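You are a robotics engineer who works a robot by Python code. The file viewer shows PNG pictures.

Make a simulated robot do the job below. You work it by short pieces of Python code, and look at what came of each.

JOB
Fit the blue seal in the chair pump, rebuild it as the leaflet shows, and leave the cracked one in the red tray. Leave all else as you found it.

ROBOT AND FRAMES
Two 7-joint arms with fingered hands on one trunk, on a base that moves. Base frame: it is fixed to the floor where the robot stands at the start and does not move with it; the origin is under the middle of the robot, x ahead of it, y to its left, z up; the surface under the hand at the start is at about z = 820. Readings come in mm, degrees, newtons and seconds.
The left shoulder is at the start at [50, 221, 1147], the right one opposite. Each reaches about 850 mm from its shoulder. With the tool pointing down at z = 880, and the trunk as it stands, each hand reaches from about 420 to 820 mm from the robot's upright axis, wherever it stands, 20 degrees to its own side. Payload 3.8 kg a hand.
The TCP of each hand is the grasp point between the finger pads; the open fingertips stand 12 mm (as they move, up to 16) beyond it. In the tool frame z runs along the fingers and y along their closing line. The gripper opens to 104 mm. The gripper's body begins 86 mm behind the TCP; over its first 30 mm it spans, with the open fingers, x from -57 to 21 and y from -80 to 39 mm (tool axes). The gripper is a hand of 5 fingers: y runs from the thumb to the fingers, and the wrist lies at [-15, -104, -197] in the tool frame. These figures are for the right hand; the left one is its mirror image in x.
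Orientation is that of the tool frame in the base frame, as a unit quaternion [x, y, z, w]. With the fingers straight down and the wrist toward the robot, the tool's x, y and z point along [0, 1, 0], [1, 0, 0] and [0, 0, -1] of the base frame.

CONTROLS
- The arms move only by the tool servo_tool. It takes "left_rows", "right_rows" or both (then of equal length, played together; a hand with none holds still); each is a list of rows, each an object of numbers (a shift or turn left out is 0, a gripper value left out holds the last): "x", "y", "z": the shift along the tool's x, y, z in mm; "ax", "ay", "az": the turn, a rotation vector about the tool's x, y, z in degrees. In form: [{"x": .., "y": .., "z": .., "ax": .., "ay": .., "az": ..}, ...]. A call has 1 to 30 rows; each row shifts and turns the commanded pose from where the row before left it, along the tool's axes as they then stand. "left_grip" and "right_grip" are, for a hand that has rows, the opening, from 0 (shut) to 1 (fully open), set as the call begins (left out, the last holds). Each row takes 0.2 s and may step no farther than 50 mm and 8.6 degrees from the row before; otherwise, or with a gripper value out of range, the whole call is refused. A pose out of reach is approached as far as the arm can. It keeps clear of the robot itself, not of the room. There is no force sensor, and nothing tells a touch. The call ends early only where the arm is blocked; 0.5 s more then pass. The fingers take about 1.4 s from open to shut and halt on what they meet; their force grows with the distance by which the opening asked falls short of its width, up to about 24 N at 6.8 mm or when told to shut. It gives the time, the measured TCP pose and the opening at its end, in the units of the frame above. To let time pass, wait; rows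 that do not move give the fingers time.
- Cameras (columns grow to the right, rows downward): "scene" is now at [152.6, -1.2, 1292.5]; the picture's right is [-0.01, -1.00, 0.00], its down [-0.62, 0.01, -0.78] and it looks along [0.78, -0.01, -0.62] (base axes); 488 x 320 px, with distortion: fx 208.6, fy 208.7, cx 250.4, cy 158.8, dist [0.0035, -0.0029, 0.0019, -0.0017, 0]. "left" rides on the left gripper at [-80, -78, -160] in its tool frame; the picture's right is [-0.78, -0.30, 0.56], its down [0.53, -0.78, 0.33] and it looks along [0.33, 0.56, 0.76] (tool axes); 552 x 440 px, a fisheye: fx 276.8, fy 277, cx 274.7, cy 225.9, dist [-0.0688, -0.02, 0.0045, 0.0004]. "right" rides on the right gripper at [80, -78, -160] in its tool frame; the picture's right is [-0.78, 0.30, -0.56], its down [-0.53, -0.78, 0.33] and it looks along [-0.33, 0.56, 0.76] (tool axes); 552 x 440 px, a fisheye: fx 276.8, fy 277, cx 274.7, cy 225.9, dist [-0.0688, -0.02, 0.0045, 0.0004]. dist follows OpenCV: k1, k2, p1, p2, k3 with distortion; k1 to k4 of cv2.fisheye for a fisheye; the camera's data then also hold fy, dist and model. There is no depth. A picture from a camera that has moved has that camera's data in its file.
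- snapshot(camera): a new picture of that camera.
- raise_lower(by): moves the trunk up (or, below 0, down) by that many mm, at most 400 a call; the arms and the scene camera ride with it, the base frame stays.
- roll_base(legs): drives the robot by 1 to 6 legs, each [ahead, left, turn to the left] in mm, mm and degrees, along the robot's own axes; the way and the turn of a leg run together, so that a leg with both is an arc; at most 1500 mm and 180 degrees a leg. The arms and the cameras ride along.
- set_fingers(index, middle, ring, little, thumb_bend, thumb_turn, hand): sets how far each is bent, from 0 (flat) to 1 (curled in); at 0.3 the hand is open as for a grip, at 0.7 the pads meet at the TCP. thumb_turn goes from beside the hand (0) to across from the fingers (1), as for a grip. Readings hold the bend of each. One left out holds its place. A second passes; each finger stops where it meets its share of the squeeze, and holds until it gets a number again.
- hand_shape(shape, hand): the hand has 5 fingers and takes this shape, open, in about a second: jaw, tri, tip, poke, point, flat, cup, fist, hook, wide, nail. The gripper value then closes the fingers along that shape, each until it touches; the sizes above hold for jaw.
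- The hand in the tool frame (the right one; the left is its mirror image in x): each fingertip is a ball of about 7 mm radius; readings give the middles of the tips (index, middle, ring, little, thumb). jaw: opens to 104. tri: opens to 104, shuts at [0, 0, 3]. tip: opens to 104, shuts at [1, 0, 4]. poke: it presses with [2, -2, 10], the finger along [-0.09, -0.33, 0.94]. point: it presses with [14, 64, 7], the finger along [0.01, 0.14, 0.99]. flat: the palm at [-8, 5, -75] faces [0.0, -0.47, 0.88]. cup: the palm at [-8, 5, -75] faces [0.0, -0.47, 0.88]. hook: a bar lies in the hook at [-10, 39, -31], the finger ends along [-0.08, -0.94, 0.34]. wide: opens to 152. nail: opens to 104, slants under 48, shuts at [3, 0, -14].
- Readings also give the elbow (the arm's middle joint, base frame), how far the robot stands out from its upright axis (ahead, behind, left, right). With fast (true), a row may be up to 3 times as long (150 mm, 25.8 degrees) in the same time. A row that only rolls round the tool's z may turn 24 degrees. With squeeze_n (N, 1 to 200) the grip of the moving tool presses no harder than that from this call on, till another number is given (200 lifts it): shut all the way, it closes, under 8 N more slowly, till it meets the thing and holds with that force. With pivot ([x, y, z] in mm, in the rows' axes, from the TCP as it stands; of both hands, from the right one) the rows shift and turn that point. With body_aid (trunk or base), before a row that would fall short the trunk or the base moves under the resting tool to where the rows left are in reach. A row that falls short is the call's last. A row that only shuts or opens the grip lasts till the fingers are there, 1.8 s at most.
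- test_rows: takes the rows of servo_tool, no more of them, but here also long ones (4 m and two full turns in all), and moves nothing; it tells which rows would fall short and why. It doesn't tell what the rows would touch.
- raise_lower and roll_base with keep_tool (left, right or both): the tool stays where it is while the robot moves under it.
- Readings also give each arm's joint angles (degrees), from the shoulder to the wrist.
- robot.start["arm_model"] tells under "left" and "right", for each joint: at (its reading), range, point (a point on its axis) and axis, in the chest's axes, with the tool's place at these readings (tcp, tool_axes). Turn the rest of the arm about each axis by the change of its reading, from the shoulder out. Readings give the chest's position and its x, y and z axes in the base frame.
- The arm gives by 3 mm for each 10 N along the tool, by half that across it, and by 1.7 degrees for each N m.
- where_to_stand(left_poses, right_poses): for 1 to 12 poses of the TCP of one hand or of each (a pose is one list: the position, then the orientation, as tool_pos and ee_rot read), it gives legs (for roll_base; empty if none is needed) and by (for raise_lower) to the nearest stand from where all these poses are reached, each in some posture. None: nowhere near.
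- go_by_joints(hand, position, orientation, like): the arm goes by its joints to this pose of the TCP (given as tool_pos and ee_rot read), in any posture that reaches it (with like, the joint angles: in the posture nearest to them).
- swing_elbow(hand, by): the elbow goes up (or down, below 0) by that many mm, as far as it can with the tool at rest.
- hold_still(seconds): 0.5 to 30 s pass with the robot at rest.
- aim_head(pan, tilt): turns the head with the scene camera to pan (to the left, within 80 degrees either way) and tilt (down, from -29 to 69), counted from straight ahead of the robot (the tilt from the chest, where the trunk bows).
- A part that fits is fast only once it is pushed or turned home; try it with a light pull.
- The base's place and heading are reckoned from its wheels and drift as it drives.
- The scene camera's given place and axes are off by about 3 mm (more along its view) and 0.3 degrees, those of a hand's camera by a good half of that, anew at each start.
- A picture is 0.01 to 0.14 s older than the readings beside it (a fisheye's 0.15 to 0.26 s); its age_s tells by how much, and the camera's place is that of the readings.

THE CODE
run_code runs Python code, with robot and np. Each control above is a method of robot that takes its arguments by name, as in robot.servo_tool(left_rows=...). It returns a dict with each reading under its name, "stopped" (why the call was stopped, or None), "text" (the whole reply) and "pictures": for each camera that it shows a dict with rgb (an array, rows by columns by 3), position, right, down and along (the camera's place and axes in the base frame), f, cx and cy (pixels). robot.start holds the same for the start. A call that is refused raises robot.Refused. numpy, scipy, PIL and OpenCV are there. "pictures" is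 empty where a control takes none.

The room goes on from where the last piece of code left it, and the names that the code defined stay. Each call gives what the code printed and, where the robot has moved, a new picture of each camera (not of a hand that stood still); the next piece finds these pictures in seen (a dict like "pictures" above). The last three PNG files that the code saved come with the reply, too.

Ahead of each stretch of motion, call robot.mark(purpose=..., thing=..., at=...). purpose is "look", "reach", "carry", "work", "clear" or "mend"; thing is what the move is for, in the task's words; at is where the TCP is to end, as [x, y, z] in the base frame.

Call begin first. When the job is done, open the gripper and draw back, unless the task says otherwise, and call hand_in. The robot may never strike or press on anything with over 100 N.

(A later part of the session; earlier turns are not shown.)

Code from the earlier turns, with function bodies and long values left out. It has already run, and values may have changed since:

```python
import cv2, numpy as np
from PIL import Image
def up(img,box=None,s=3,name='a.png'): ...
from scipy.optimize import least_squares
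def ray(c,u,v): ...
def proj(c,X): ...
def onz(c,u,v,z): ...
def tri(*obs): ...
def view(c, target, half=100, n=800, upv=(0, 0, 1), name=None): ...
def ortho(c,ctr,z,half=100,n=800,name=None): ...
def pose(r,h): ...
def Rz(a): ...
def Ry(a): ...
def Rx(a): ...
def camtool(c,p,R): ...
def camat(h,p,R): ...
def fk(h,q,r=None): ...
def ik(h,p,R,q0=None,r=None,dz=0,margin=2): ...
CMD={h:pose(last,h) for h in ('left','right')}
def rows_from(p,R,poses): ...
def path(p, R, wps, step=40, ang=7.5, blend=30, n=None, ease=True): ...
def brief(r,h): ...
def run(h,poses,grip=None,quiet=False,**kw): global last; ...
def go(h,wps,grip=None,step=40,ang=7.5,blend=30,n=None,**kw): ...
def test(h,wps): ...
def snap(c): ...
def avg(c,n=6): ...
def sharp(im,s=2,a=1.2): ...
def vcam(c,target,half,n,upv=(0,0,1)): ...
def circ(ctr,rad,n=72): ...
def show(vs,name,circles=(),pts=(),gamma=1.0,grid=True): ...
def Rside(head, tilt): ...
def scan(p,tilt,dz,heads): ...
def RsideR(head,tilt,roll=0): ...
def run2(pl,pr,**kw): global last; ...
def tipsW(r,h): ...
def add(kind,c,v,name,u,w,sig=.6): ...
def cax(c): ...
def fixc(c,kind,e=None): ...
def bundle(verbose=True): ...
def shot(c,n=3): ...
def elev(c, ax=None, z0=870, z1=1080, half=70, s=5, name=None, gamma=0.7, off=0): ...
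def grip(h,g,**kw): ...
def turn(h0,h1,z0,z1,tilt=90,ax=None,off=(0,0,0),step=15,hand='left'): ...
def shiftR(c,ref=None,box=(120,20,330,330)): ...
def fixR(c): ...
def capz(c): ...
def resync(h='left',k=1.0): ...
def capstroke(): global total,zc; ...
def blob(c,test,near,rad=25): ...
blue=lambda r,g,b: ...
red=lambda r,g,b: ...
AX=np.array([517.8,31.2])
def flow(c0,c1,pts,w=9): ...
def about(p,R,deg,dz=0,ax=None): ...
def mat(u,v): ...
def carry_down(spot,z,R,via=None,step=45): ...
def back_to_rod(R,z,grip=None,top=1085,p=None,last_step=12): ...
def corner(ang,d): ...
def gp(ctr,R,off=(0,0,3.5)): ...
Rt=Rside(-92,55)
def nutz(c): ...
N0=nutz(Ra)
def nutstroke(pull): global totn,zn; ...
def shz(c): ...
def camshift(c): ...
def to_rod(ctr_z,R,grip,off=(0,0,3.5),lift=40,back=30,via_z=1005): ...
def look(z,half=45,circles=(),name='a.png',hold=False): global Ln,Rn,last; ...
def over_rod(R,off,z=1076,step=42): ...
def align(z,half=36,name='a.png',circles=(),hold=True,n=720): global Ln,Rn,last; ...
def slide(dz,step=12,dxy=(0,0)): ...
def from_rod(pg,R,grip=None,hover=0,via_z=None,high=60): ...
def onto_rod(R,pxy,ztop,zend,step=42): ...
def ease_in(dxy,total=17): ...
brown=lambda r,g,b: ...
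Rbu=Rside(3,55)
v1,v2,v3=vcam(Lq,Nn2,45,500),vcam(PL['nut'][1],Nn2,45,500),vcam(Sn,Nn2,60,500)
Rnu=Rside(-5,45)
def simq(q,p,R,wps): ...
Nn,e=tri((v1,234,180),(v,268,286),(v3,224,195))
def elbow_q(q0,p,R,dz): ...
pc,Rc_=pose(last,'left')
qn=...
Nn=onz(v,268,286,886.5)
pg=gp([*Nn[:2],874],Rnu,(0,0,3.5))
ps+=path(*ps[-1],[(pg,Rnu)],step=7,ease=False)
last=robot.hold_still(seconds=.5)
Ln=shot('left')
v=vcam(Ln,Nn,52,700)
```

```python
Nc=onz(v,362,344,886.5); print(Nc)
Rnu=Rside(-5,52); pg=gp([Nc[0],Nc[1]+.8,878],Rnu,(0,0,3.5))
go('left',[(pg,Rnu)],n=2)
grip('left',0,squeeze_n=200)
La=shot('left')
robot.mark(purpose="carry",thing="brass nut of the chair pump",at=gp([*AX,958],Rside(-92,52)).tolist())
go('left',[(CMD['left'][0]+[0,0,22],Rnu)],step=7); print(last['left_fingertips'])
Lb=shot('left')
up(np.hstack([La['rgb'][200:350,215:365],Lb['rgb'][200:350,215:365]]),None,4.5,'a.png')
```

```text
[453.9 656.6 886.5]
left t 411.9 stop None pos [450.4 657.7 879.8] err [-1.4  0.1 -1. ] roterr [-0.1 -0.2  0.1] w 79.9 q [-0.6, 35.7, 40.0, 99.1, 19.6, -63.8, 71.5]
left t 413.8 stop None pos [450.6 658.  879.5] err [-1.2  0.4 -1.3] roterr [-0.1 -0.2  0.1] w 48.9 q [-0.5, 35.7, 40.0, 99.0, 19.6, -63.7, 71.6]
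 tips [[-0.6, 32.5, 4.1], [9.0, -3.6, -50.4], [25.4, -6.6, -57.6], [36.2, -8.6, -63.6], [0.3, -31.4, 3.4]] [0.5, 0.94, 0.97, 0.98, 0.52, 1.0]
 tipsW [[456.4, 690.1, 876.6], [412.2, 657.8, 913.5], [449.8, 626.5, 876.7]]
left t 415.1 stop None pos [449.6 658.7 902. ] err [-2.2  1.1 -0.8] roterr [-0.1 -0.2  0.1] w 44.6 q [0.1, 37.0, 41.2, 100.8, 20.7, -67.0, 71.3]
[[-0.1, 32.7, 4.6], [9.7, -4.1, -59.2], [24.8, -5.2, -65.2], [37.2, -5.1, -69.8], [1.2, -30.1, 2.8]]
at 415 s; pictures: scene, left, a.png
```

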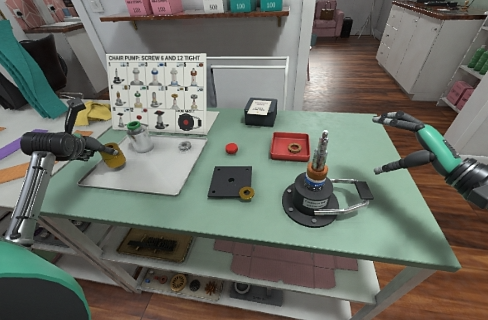

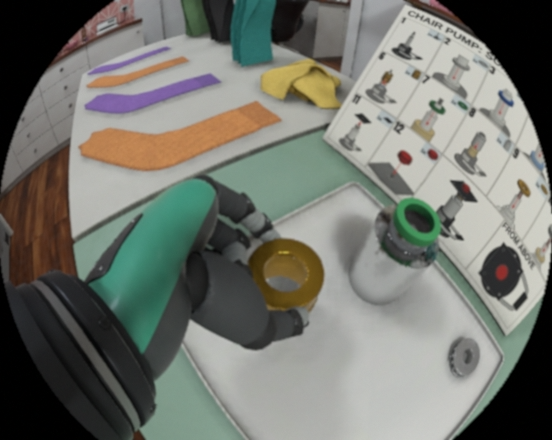

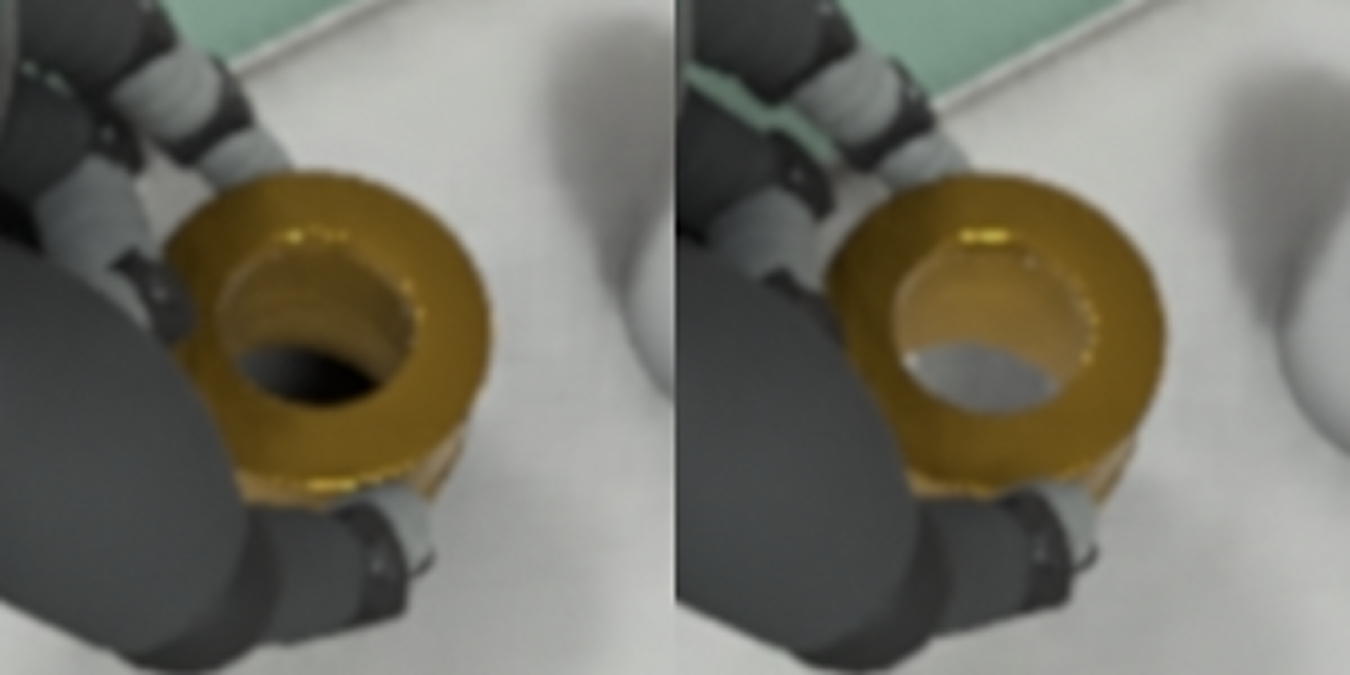

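```python
R52=Rside(-92,52)
CMD['left']=(CMD['left'][0]+[1.3,.8,0],CMD['left'][1])
p0,R0_=CMD['left']; pg=np.array([518.3,33.8,1128.])
ps=path(p0,R0_,[(p0+[0,-15,65],Rside(-15,52)),([505,150,1132],Rside(-84,52)),(pg+[-1,14,2],R52)],step=38,ang=7,blend=70)
ps+=[(pg+[0,4,0],R52),(pg,R52)]
run('left',ps); print(last['left_fingertips'])
Rn=fixR(shot('right')); Sn=shot('scene')
Image.fromarray(np.hstack([elev(q,z0=1020,z1=1150,half=50,s=6) for q in (Rn,Sn)])).save('a.png')
```

```text
left t 420.0 stop None pos [ 519.1   32.5 1127.8] err [ 0.8 -1.3 -0.2] roterr [-0.1 -0.   0.1] w 44.3 q [67.4, 32.2, -31.6, 113.3, 60.9, -86.5, 66.8]
[[-0.1, 32.7, 4.6], [9.7, -4.1, -59.2], [26.5, -5.1, -65.0], [37.2, -5.1, -69.8], [0.0, -28.7, 3.5]]
at 420 s; pictures: scene, left, a.png
```

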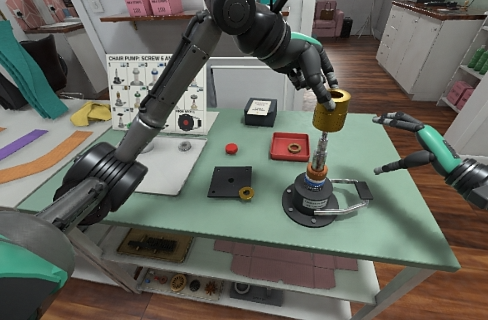

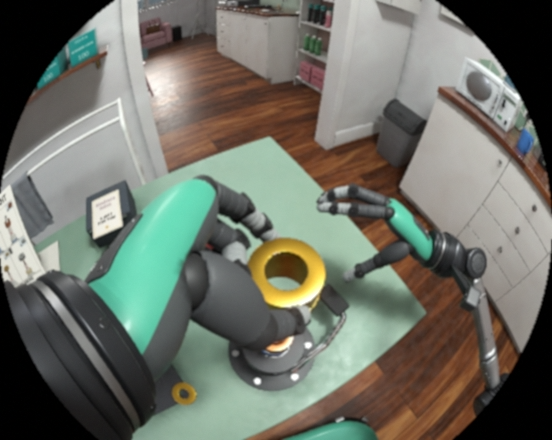

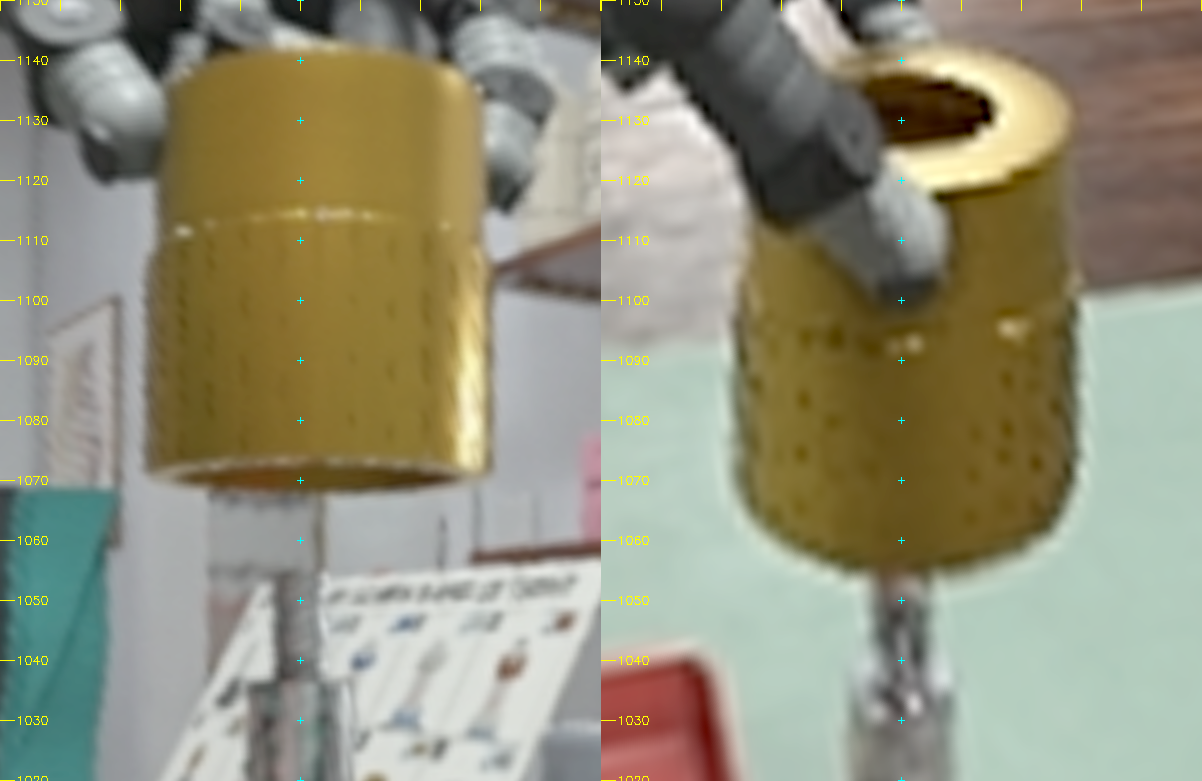

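```python
Rn_=Rx(-1.1)*Ry(-.5)*R52; p1=CMD['left'][0]+[-3.7,1.0,0]
go('left',[(p1+[0,0,-14],Rn_),(p1+[0,0,-108],Rn_)],step=20,blend=10)
last=robot.hold_still(seconds=.5); brief(last,'left'); print(last['left_fingertips'])
def nutview(z0,z1):
    global Rn,Sn,Ln
    Rn=fixR(shot('right')); Sn=shot('scene',5); Ln=shot('left'); print(camshift(Rn))
    Image.fromarray(np.hstack([elev(q,z0=z0,z1=z1,half=42,s=7) for q in (Rn,Sn)])).save('a.png')
nutview(905,1060)
v=vcam(Ln,[*AX,1024],36,720); im=v['rgb'].copy(); im[::8,360]=(255,0,255); Image.fromarray(im).save('b.png')
```

```text
left t 421.9 stop None pos [ 515.5   33.9 1018.7] err [ 0.9 -0.9 -1.3] roterr [0.  0.1 0. ] w 44.2 q [50.1, 37.2, -33.1, 118.8, 53.4, -73.3, 64.2]
left t 422.4 stop None pos [ 515.6   34.  1019. ] err [ 1.  -0.8 -1. ] roterr [0.  0.1 0.2] w 44.2 q [50.2, 37.2, -33.1, 118.8, 53.4, -73.4, 64.2]
[[-0.1, 32.7, 4.6], [9.7, -4.1, -59.2], [26.5, -5.1, -65.0], [37.2, -5.1, -69.8], [0.0, -28.7, 3.5]]
[-0.2 -0.1]
at 422 s; pictures: scene, left, a.png, b.png
```

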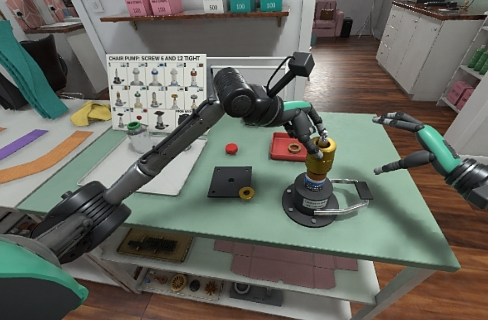

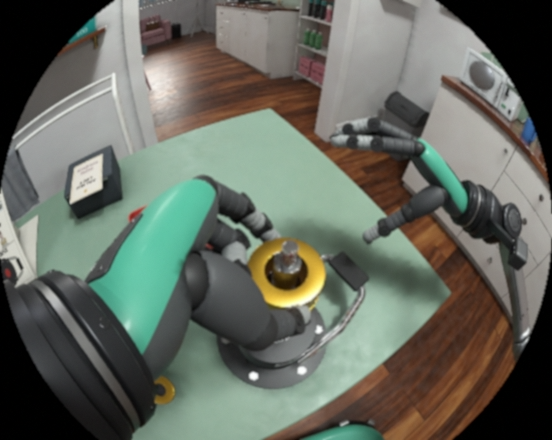

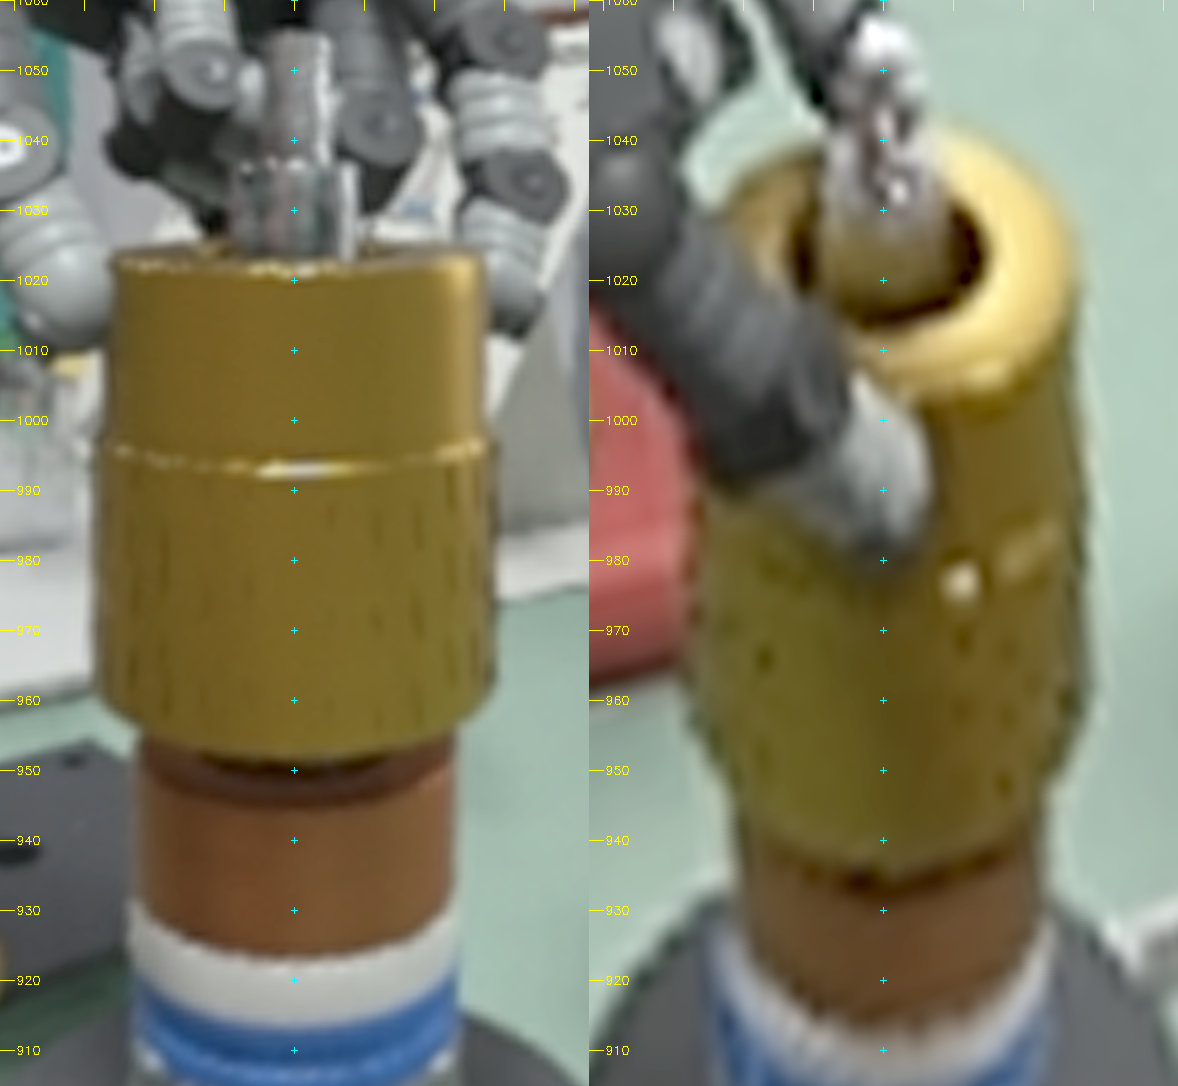

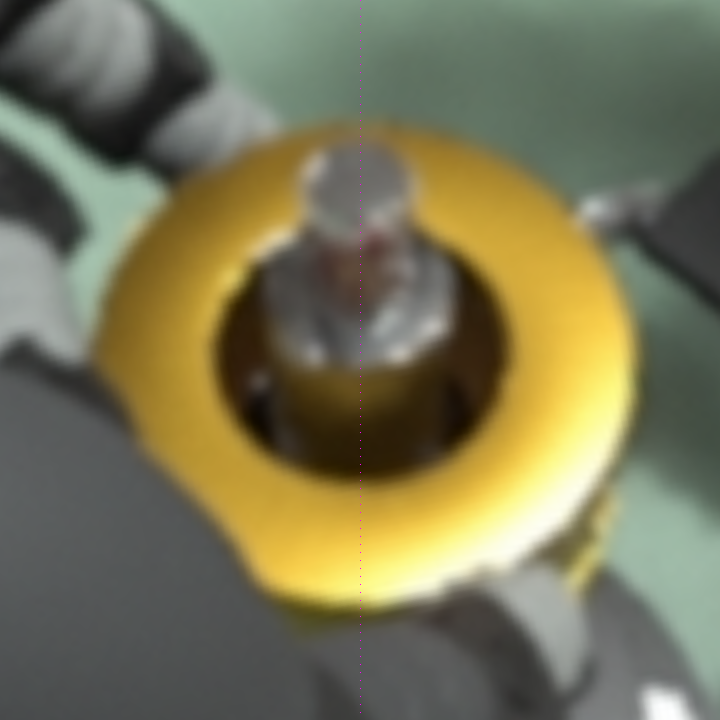

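```python
nutview(930,1060)
Image.fromarray(Ln['rgb']).resize((1104,880),Image.LANCZOS).save('b.png')
print(last['left_fingertips'], tipsW(last,'left').round(1))
```

```text
[-0.2 -0.1]
[[-0.1, 32.7, 4.6], [9.7, -4.1, -59.2], [26.5, -5.1, -65.0], [37.2, -5.1, -69.8], [0.0, -28.7, 3.5]] [[ 548.2   30.  1015.7]
 [ 512.7   79.  1058.8]
 [ 512.2   95.7 1052.7]
 [ 512.6  107.  1049.7]
 [ 486.9   32.7 1016.1]]
at 422 s; pictures: a.png, b.png
```

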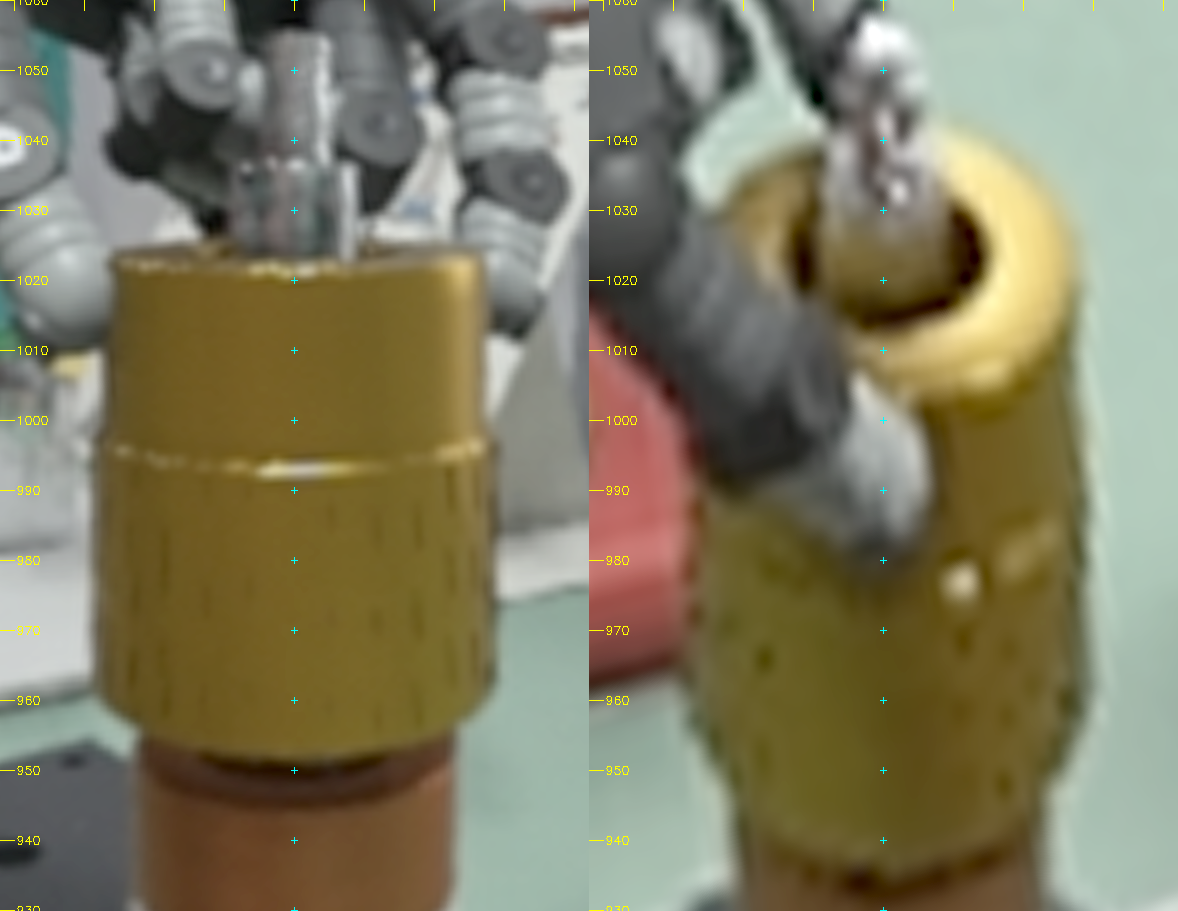

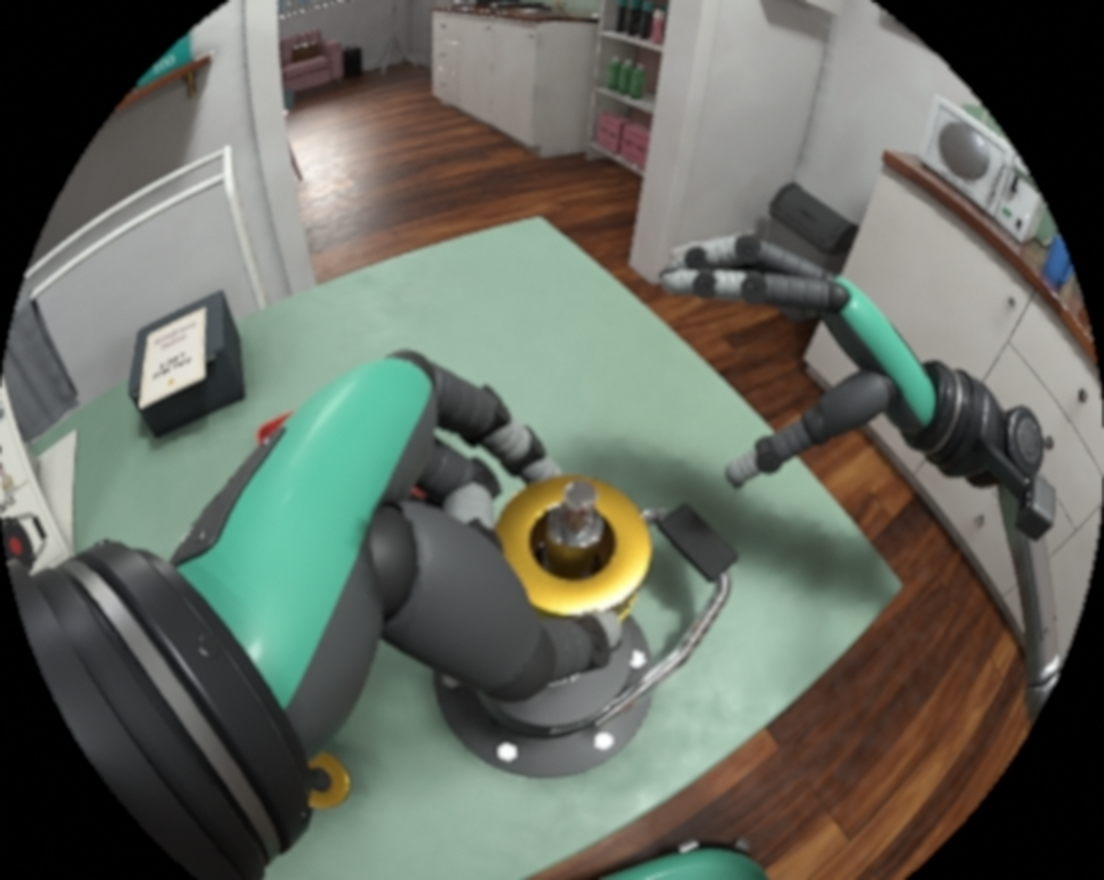

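```python
robot.mark(purpose="carry",thing="brass nut",at=[514.6,34.8,961])
p,R=CMD['left']
run('left',[(p+[0,0,-d],R) for d in (2,5.5,10,15,19,22.5,26,30,34)]); print(last['left_fingertips'])
nutview(890,1020)
```

```text
left t 424.4 stop None pos [513.8  34.9 985.5] err [-0.8  0.1 -0.5] roterr [0.  0.1 0.2] w 44.2 q [45.7, 38.0, -34.1, 118.7, 50.9, -69.1, 63.0]
[[-0.1, 32.7, 4.6], [9.7, -4.1, -59.2], [26.5, -5.1, -65.0], [37.2, -5.1, -69.8], [0.0, -28.7, 3.5]]
[-0.2 -0.1]
at 424 s; pictures: scene, left, a.png
```

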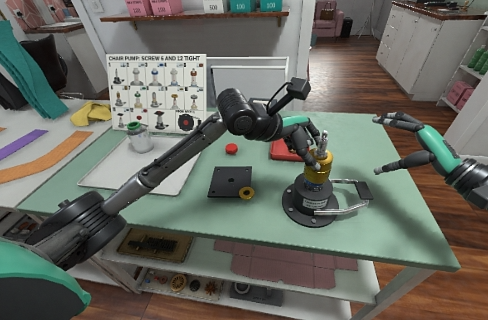

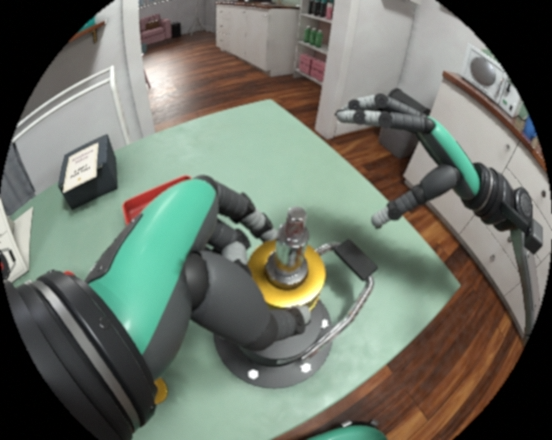

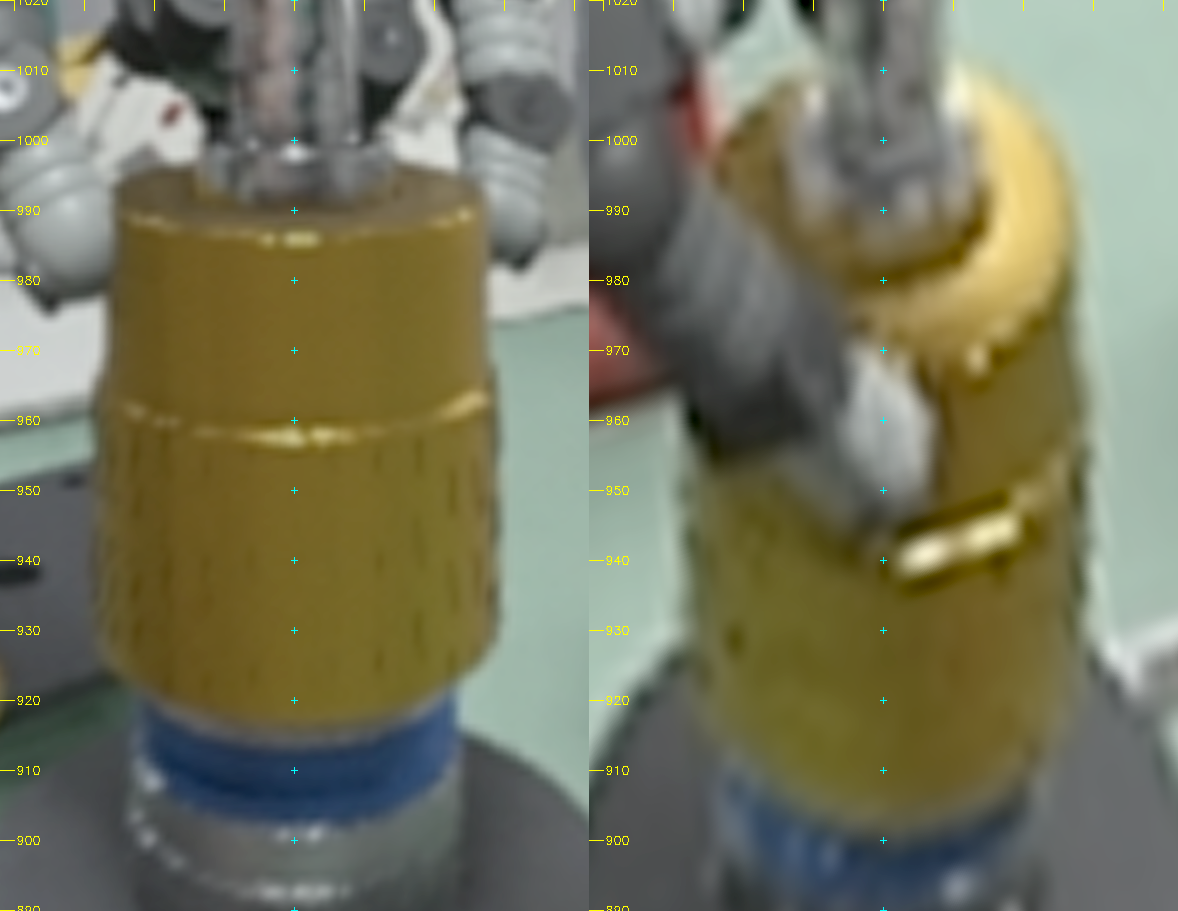

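```python
p,R=CMD['left']
run('left',[(p+[0,0,-d],R) for d in (3,8,13,17,20.5,23,25,26)]); print(last['left_fingertips'])
nutview(880,1000); print(nutz(Rn)-N0)
```

```text
left t 426.1 stop None pos [516.   36.4 960.7] err [1.4 1.6 0.7] roterr [-0.1 -0.1  0.1] w 44.2 q [42.5, 38.5, -34.8, 118.1, 49.0, -65.6, 61.8]
[[-0.1, 32.7, 4.6], [9.7, -4.1, -59.2], [26.5, -5.1, -65.0], [37.2, -5.1, -69.8], [-2.3, -28.3, 3.2]]
[-0.3 -0.1]
6.133372040141012
at 426 s; pictures: scene, left, a.png
```

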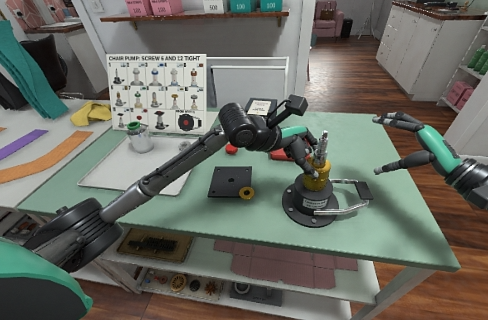

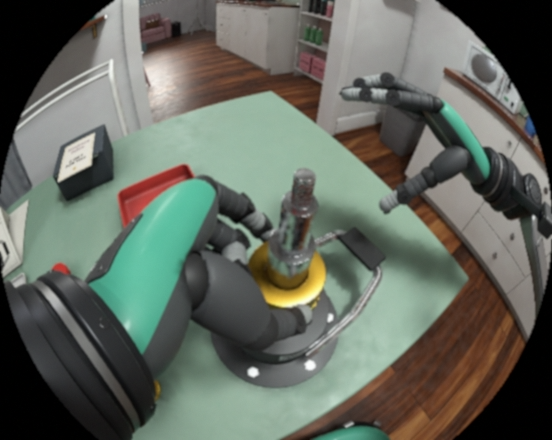

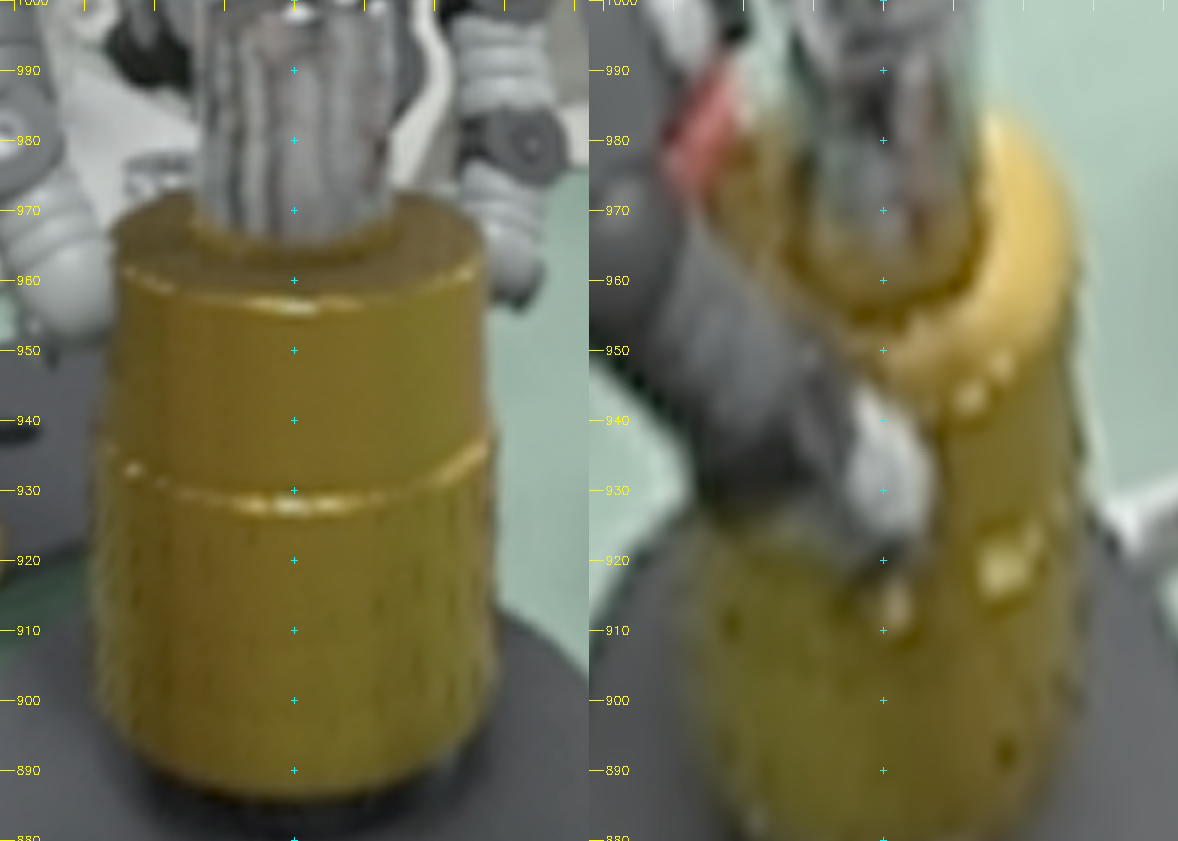

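```python
def sweep(p,R,deg,dz,step=8.4):
    n=int(np.ceil(abs(deg)/step))+1; w=np.ones(n); w[0]=w[-1]=.5; ts=np.cumsum(w)/w.sum()
    return [about(p,R,deg*t,dz*t) for t in ts]
p,R=CMD['left']
for d in (-68,-80,70,80):
    r=robot.test_rows(left_rows=rows_from(p,R,sweep(p,R,d,0))); print(d,r['text'][:400])
print(robot.start['arm_model']['left'])
```

```text
-68 every row is in reach
left fingertips at the last pose, as now bent (base frame): [[529.0, 4.0, 957.0], [561.0, 54.0, 1000.0], [576.0, 62.0, 993.0], [587.0, 66.0, 990.0], [508.0, 62.0, 958.0]]
-80 every row is in reach
left fingertips at the last pose, as now bent (base frame): [[523.0, 2.0, 957.0], [565.0, 45.0, 1000.0], [581.0, 49.0, 993.0], [593.0, 51.0, 990.0], [514.0, 63.0, 958.0]]
70 every row is in reach
left fingertips at the last pose, as now bent (base frame): [[530.0, 59.0, 957.0], [472.0, 43.0, 999.0], [456.0, 47.0, 993.0], [445.0, 52.0, 990.0], [507.0, 1.0, 958.0]]
80 every row is in reach
left fingertips at the last pose, as now bent (base frame): [[524.0, 60.0, 957.0], [470.0, 34.0, 999.0], [453.0, 36.0, 993.0], [442.0, 38.0, 990.0], [512.0, -1.0, 958.0]]
{'at': [52.48, 51.61, -14.08, 139.07, 60.05, -115.03, 49.7], 'range': [[-66.0, 170.0], [-23.0, 147.0], [-147.0, 147.0], [2.0, 144.0], [-164.0, 164.0], [-115.0, 115.0], [-172.0, 172.0]], 'point': [[39.7, 152.1, 0.2], [39.7, 221.1, 0.2], [82.9, 289.7, -32.9], [205.5, 445.5, -90.9], [243.6, 384.8, -8.7], [269.0, 230.6, 150.5], [308.0, 230.6, 111.7]], 'axis': [[0.0, -1.0, 0.0], [0.6089, 0.0, 0.7932], [-0.4926, -0.7838, 0.3781], [0.4549, -0.6024, -0.6559], [-0.1139, 0.6911, -0.7137], [-0.5382, -0.6467, -0.5404], [-0.7085, -0.0001, 0.7057]], 'slides': [False, False, False, False, False, False, False], 'tcp': [400.2, 215.6, -30.1], 'tool_axes': [[0.0,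 1.0, 0.0], [0.99, 0.0, 0.1411], [0.1411, 0.0001, -0.99]]}
at 426 s; pictures: scene
```

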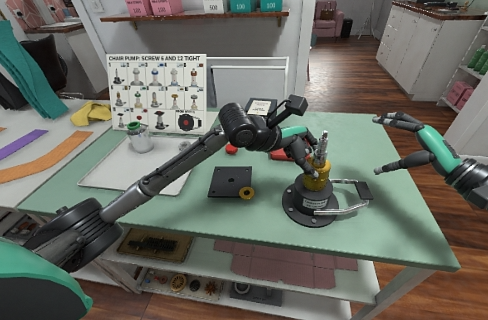

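```python
p,R=CMD['left']; pN,RN=p.copy(),R
ps=sweep(p,R,-68,-.8)
robot.mark(purpose="work",thing="brass nut",at=[float(v) for v in ps[-1][0]])
run('left',ps); print(last['left_fingertips'])
nutview(880,1000); print(nutz(Rn)-N0)
```

```text
left t 428.6 stop None pos [519.9  34.5 959.4] err [-0.  -1.   0.2] roterr [-0.3  0.   0.7] w 44.0 q [68.6, 17.8, -39.9, 60.9, 97.2, -96.2, -21.6]
[[-0.6, 31.9, 3.9], [9.7, -4.1, -59.2], [26.5, -5.1, -65.0], [37.2, -5.1, -69.8], [-2.2, -30.0, 3.8]]
[ 0.  -0.2]
5.782594138417835
at 429 s; pictures: scene, left, a.png
```

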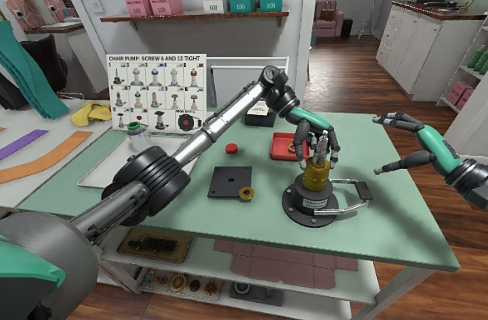

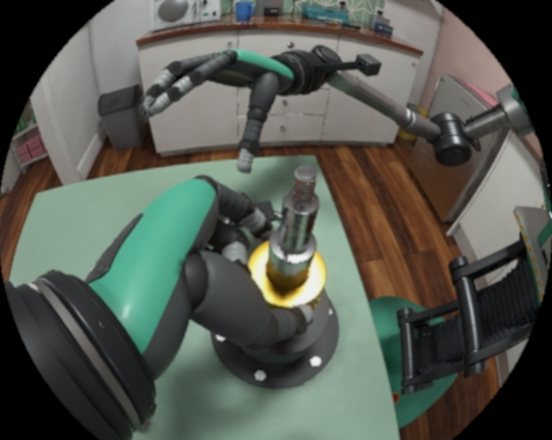

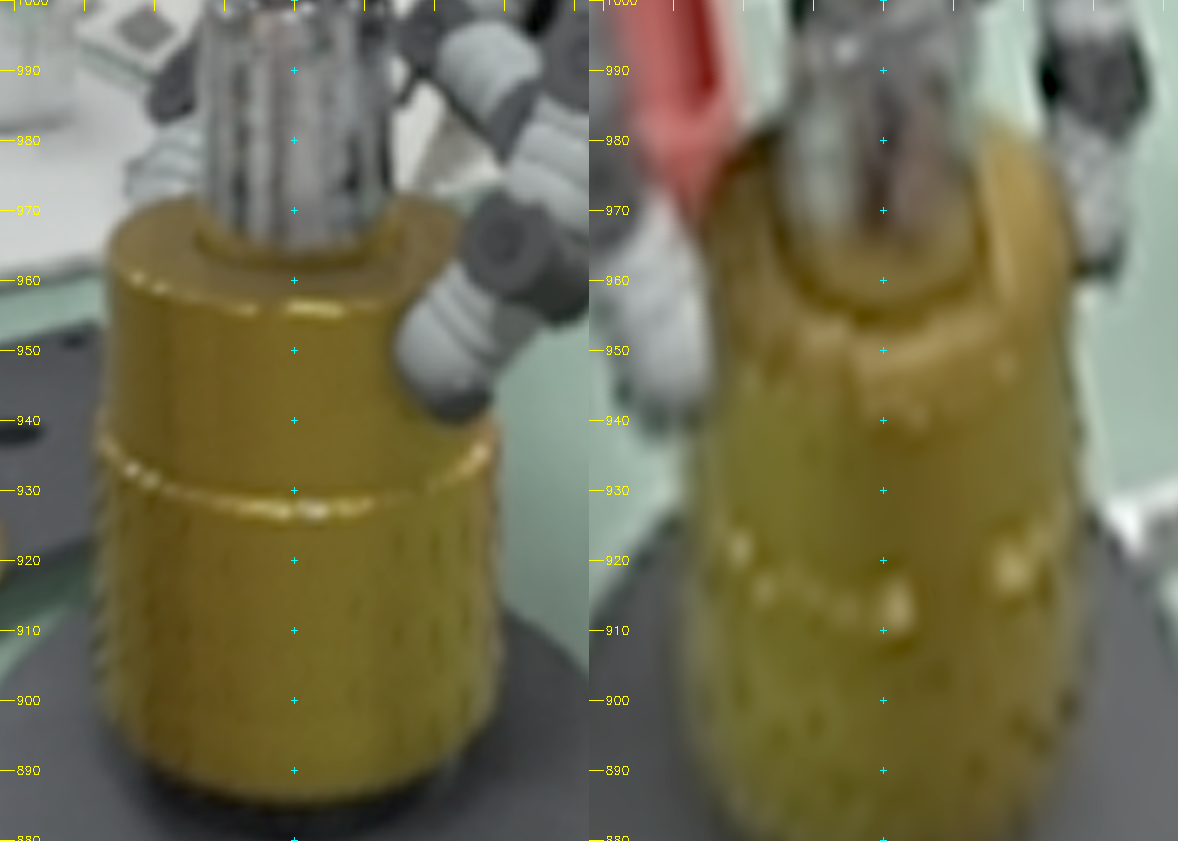

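```python
def nstroke(z,h0=-22,h1=-162,tilt=52,hcur=None,dz=None,meas=True):
    global last
    p,R=CMD['left']; f=R.apply([0,0,1.]); hc=np.degrees(np.arctan2(f[1],f[0])); hc=hc-360 if hc>90 else hc
    zc=(p+R.apply([0,0,3.5]))[2]
    run('left',[CMD['left']],grip=.70,quiet=True)
    ps=turn(hc,h0,zc,z,tilt,off=(0,0,3.5),step=8.3)
    run('left',ps,quiet=True)
    run('left',[CMD['left']],grip=0,squeeze_n=200,quiet=True)
    t0=last['left_fingertips']; w0=last['left_gripper_width']
    if meas: print(' nut before stroke',round(nutz(fixR(shot('right')))-N0,2),'w',w0,t0[0],t0[4],last['left_joint angles'])
    dz=-abs(h1-h0)/360*2 if dz is None else dz
    run('left',turn(h0,h1,z,z+dz,tilt,off=(0,0,3.5),step=8.45)); t=last['left_fingertips']; print(' ',t[0],t[4])
robot.mark(purpose="work",thing="brass nut",at=[520,34,955])
nstroke(954)
nutview(880,1000); print(nutz(Rn)-N0)
```

```text
nut before stroke 5.72 w 47.2 [0.3, 30.1, 3.9] [0.2, -31.9, 2.9] [39.0, 3.0, -46.2, 114.0, -27.1, -115.2, 109.7]
left t 439.8 stop None pos [519.6  31.2 955.9] err [-0.2 -0.7 -0.1] roterr [-0.2  0.2  0.4] w 42.9 q [66.3, 12.6, -31.9, 59.4, 87.9, -101.5, -23.4]
  [0.3, 30.1, 3.9] [0.2, -31.9, 2.9]
[ 0.  -0.1]
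5.035351484429043
at 440 s; pictures: scene, left, a.png
```

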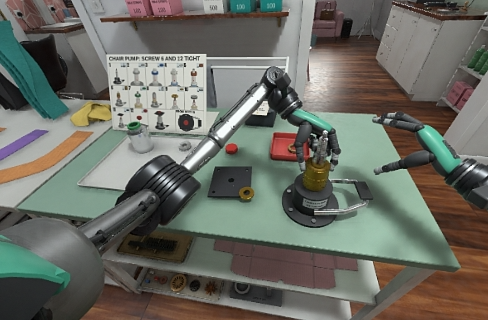

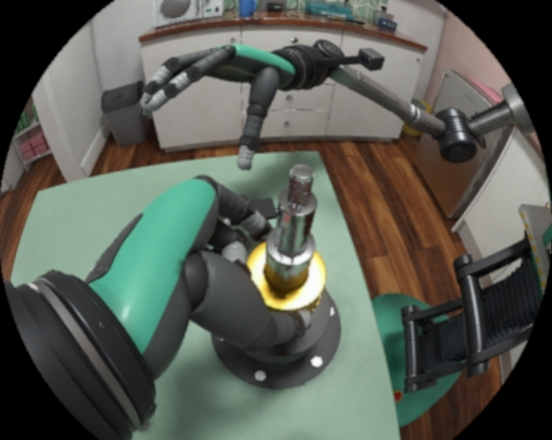

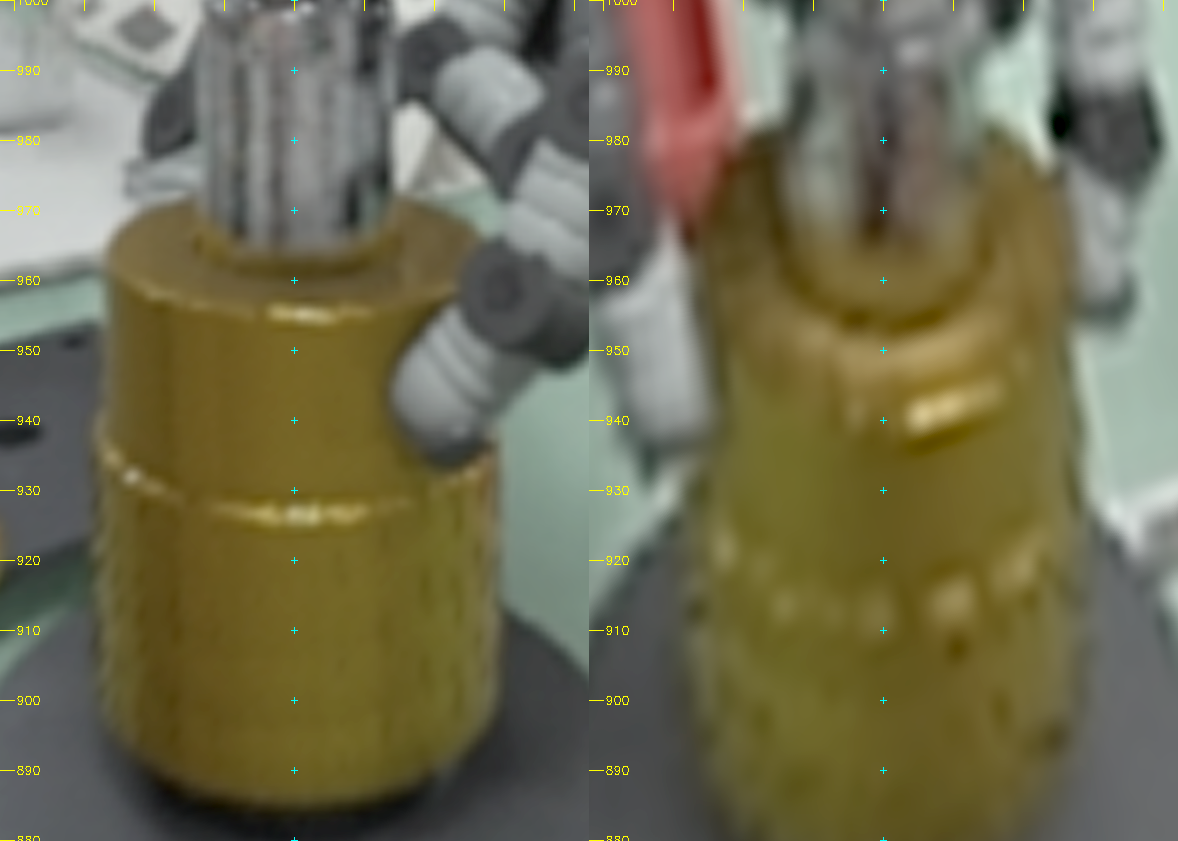

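```python
z=953.2
for i in range(3):
    nstroke(z,h0=-27,h1=-162); z-=.75
    if last['stopped']: break
nutview(880,1000); print(nutz(Rn)-N0)
```

```text
nut before stroke 5.07 w 45.4 [-1.5, 30.1, 4.2] [0.8, -32.4, 2.6] [38.7, 5.9, -45.8, 116.4, -22.7, -112.5, 108.2]
left t 451.4 stop None pos [521.2  32.4 955.4] err [1.4 0.5 0.2] roterr [-0.4  0.1  0.5] w 43.5 q [67.0, 13.3, -33.5, 58.9, 89.5, -100.6, -23.8]
  [-2.8, 29.8, 2.8] [-3.2, -33.3, 3.3]
 nut before stroke 4.26 w 47.7 [-1.1, 29.4, 4.0] [-0.5, -33.9, 3.0] [39.9, 7.4, -46.9, 116.4, -20.9, -112.7, 110.0]
left t 462.7 stop None pos [518.7  31.3 953. ] err [-1.1 -0.6 -1.5] roterr [-0.2 -0.1  0.2] w 43.1 q [67.2, 14.2, -35.3, 59.7, 91.0, -99.7, -23.6]
  [-2.4, 29.5, 4.7] [-2.3, -32.7, 3.1]
 nut before stroke 3.39 w 46.2 [-6.8, 28.6, 4.6] [-0.8, -32.5, 2.9] [41.1, 8.6, -47.9, 116.6, -19.0, -113.6, 111.8]
left t 474.1 stop None pos [519.2  31.2 953.7] err [-0.6 -0.7 -0. ] roterr [-0.2 -0.2  0.8] w 41.3 q [67.5, 15.1, -36.7, 60.1, 92.3, -98.6, -23.3]
  [0.8, 28.7, 4.3] [-0.8, -32.5, 2.9]
[ 0.1 -0.3]
2.637195045751014
at 474 s; pictures: scene, a.png
```

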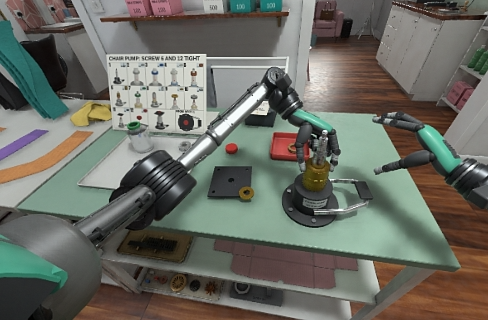

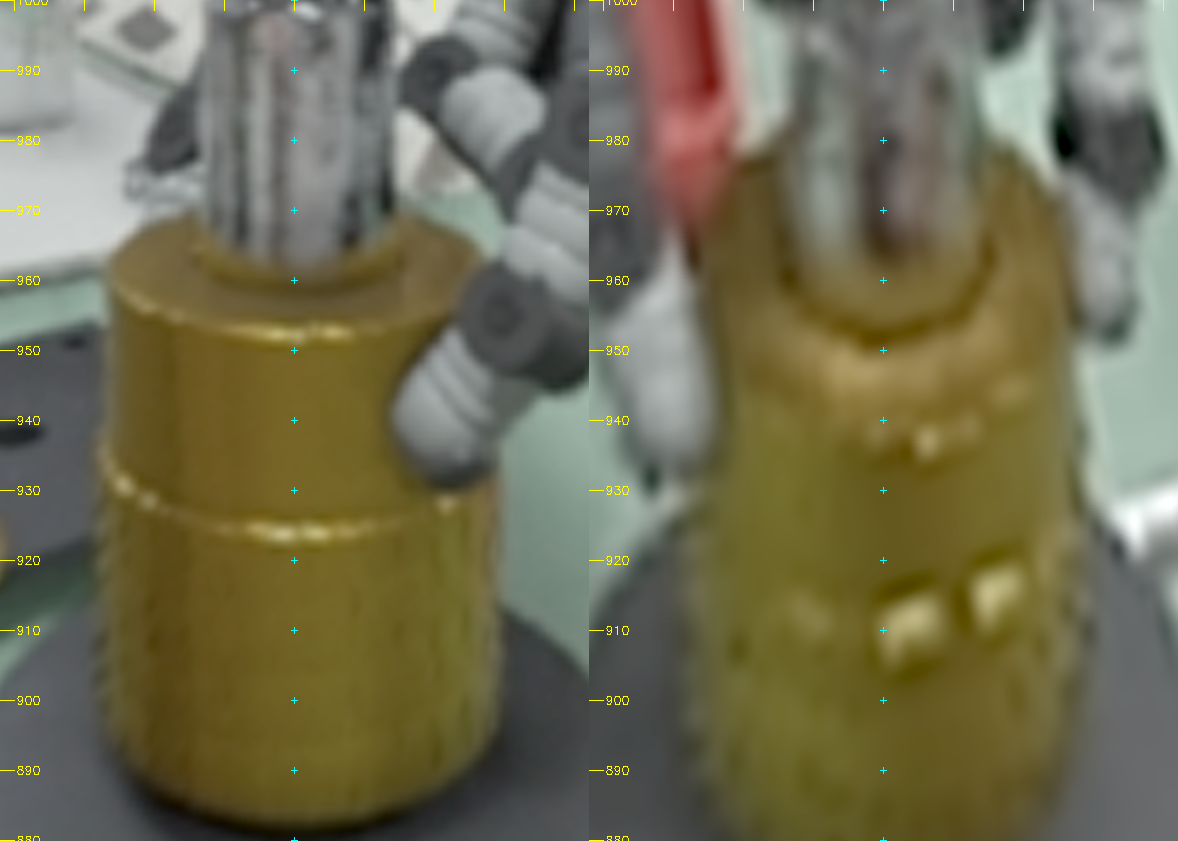

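```python
for i in range(3):
    nstroke(z,h0=-28,h1=-162); z-=.75
    if last['stopped']: break
nutview(880,1000); print(nutz(Rn)-N0,z)
```

```text
nut before stroke 2.66 w 44.6 [-1.8, 30.1, 4.2] [0.3, -32.1, 3.4] [42.4, 10.6, -49.6, 117.1, -16.7, -113.2, 113.6]
left t 485.8 stop None pos [519.6  31.7 950.8] err [-0.2 -0.2 -2.2] roterr [-0.1  0.1  0.3] w 42.7 q [68.5, 15.5, -38.8, 59.0, 94.0, -98.1, -24.0]
  [-1.8, 29.8, 4.0] [-1.1, -31.2, 3.4]
 nut before stroke 1.84 w 47.0 [0.4, 30.1, 4.4] [0.3, -32.2, 2.3] [44.0, 12.1, -50.9, 117.2, -14.3, -113.4, 115.4]
left t 496.8 stop None pos [518.1  31.7 950.5] err [-1.7 -0.2 -1.7] roterr [-0.1 -0.1  0.3] w 41.2 q [69.1, 16.5, -40.8, 59.3, 96.0, -96.9, -24.0]
  [2.1, 29.8, 4.3] [1.4, -32.1, 3.3]
 nut before stroke 1.18 w 45.1 [-1.7, 30.1, 3.3] [0.3, -31.4, 2.6] [45.6, 13.6, -52.4, 117.1, -11.8, -113.6, 117.4]
left t 508.1 stop None pos [520.7  31.5 949. ] err [ 0.9 -0.4 -2.5] roterr [-0.2 -0.1  0.1] w 43.0 q [69.4, 16.8, -41.9, 58.9, 96.9, -96.4, -24.7]
  [-1.2, 29.9, 4.2] [-0.8, -32.1, 3.1]
[-0.1 -0.1]
0.5251006481860259 948.7
at 508 s; pictures: scene, left, a.png
```

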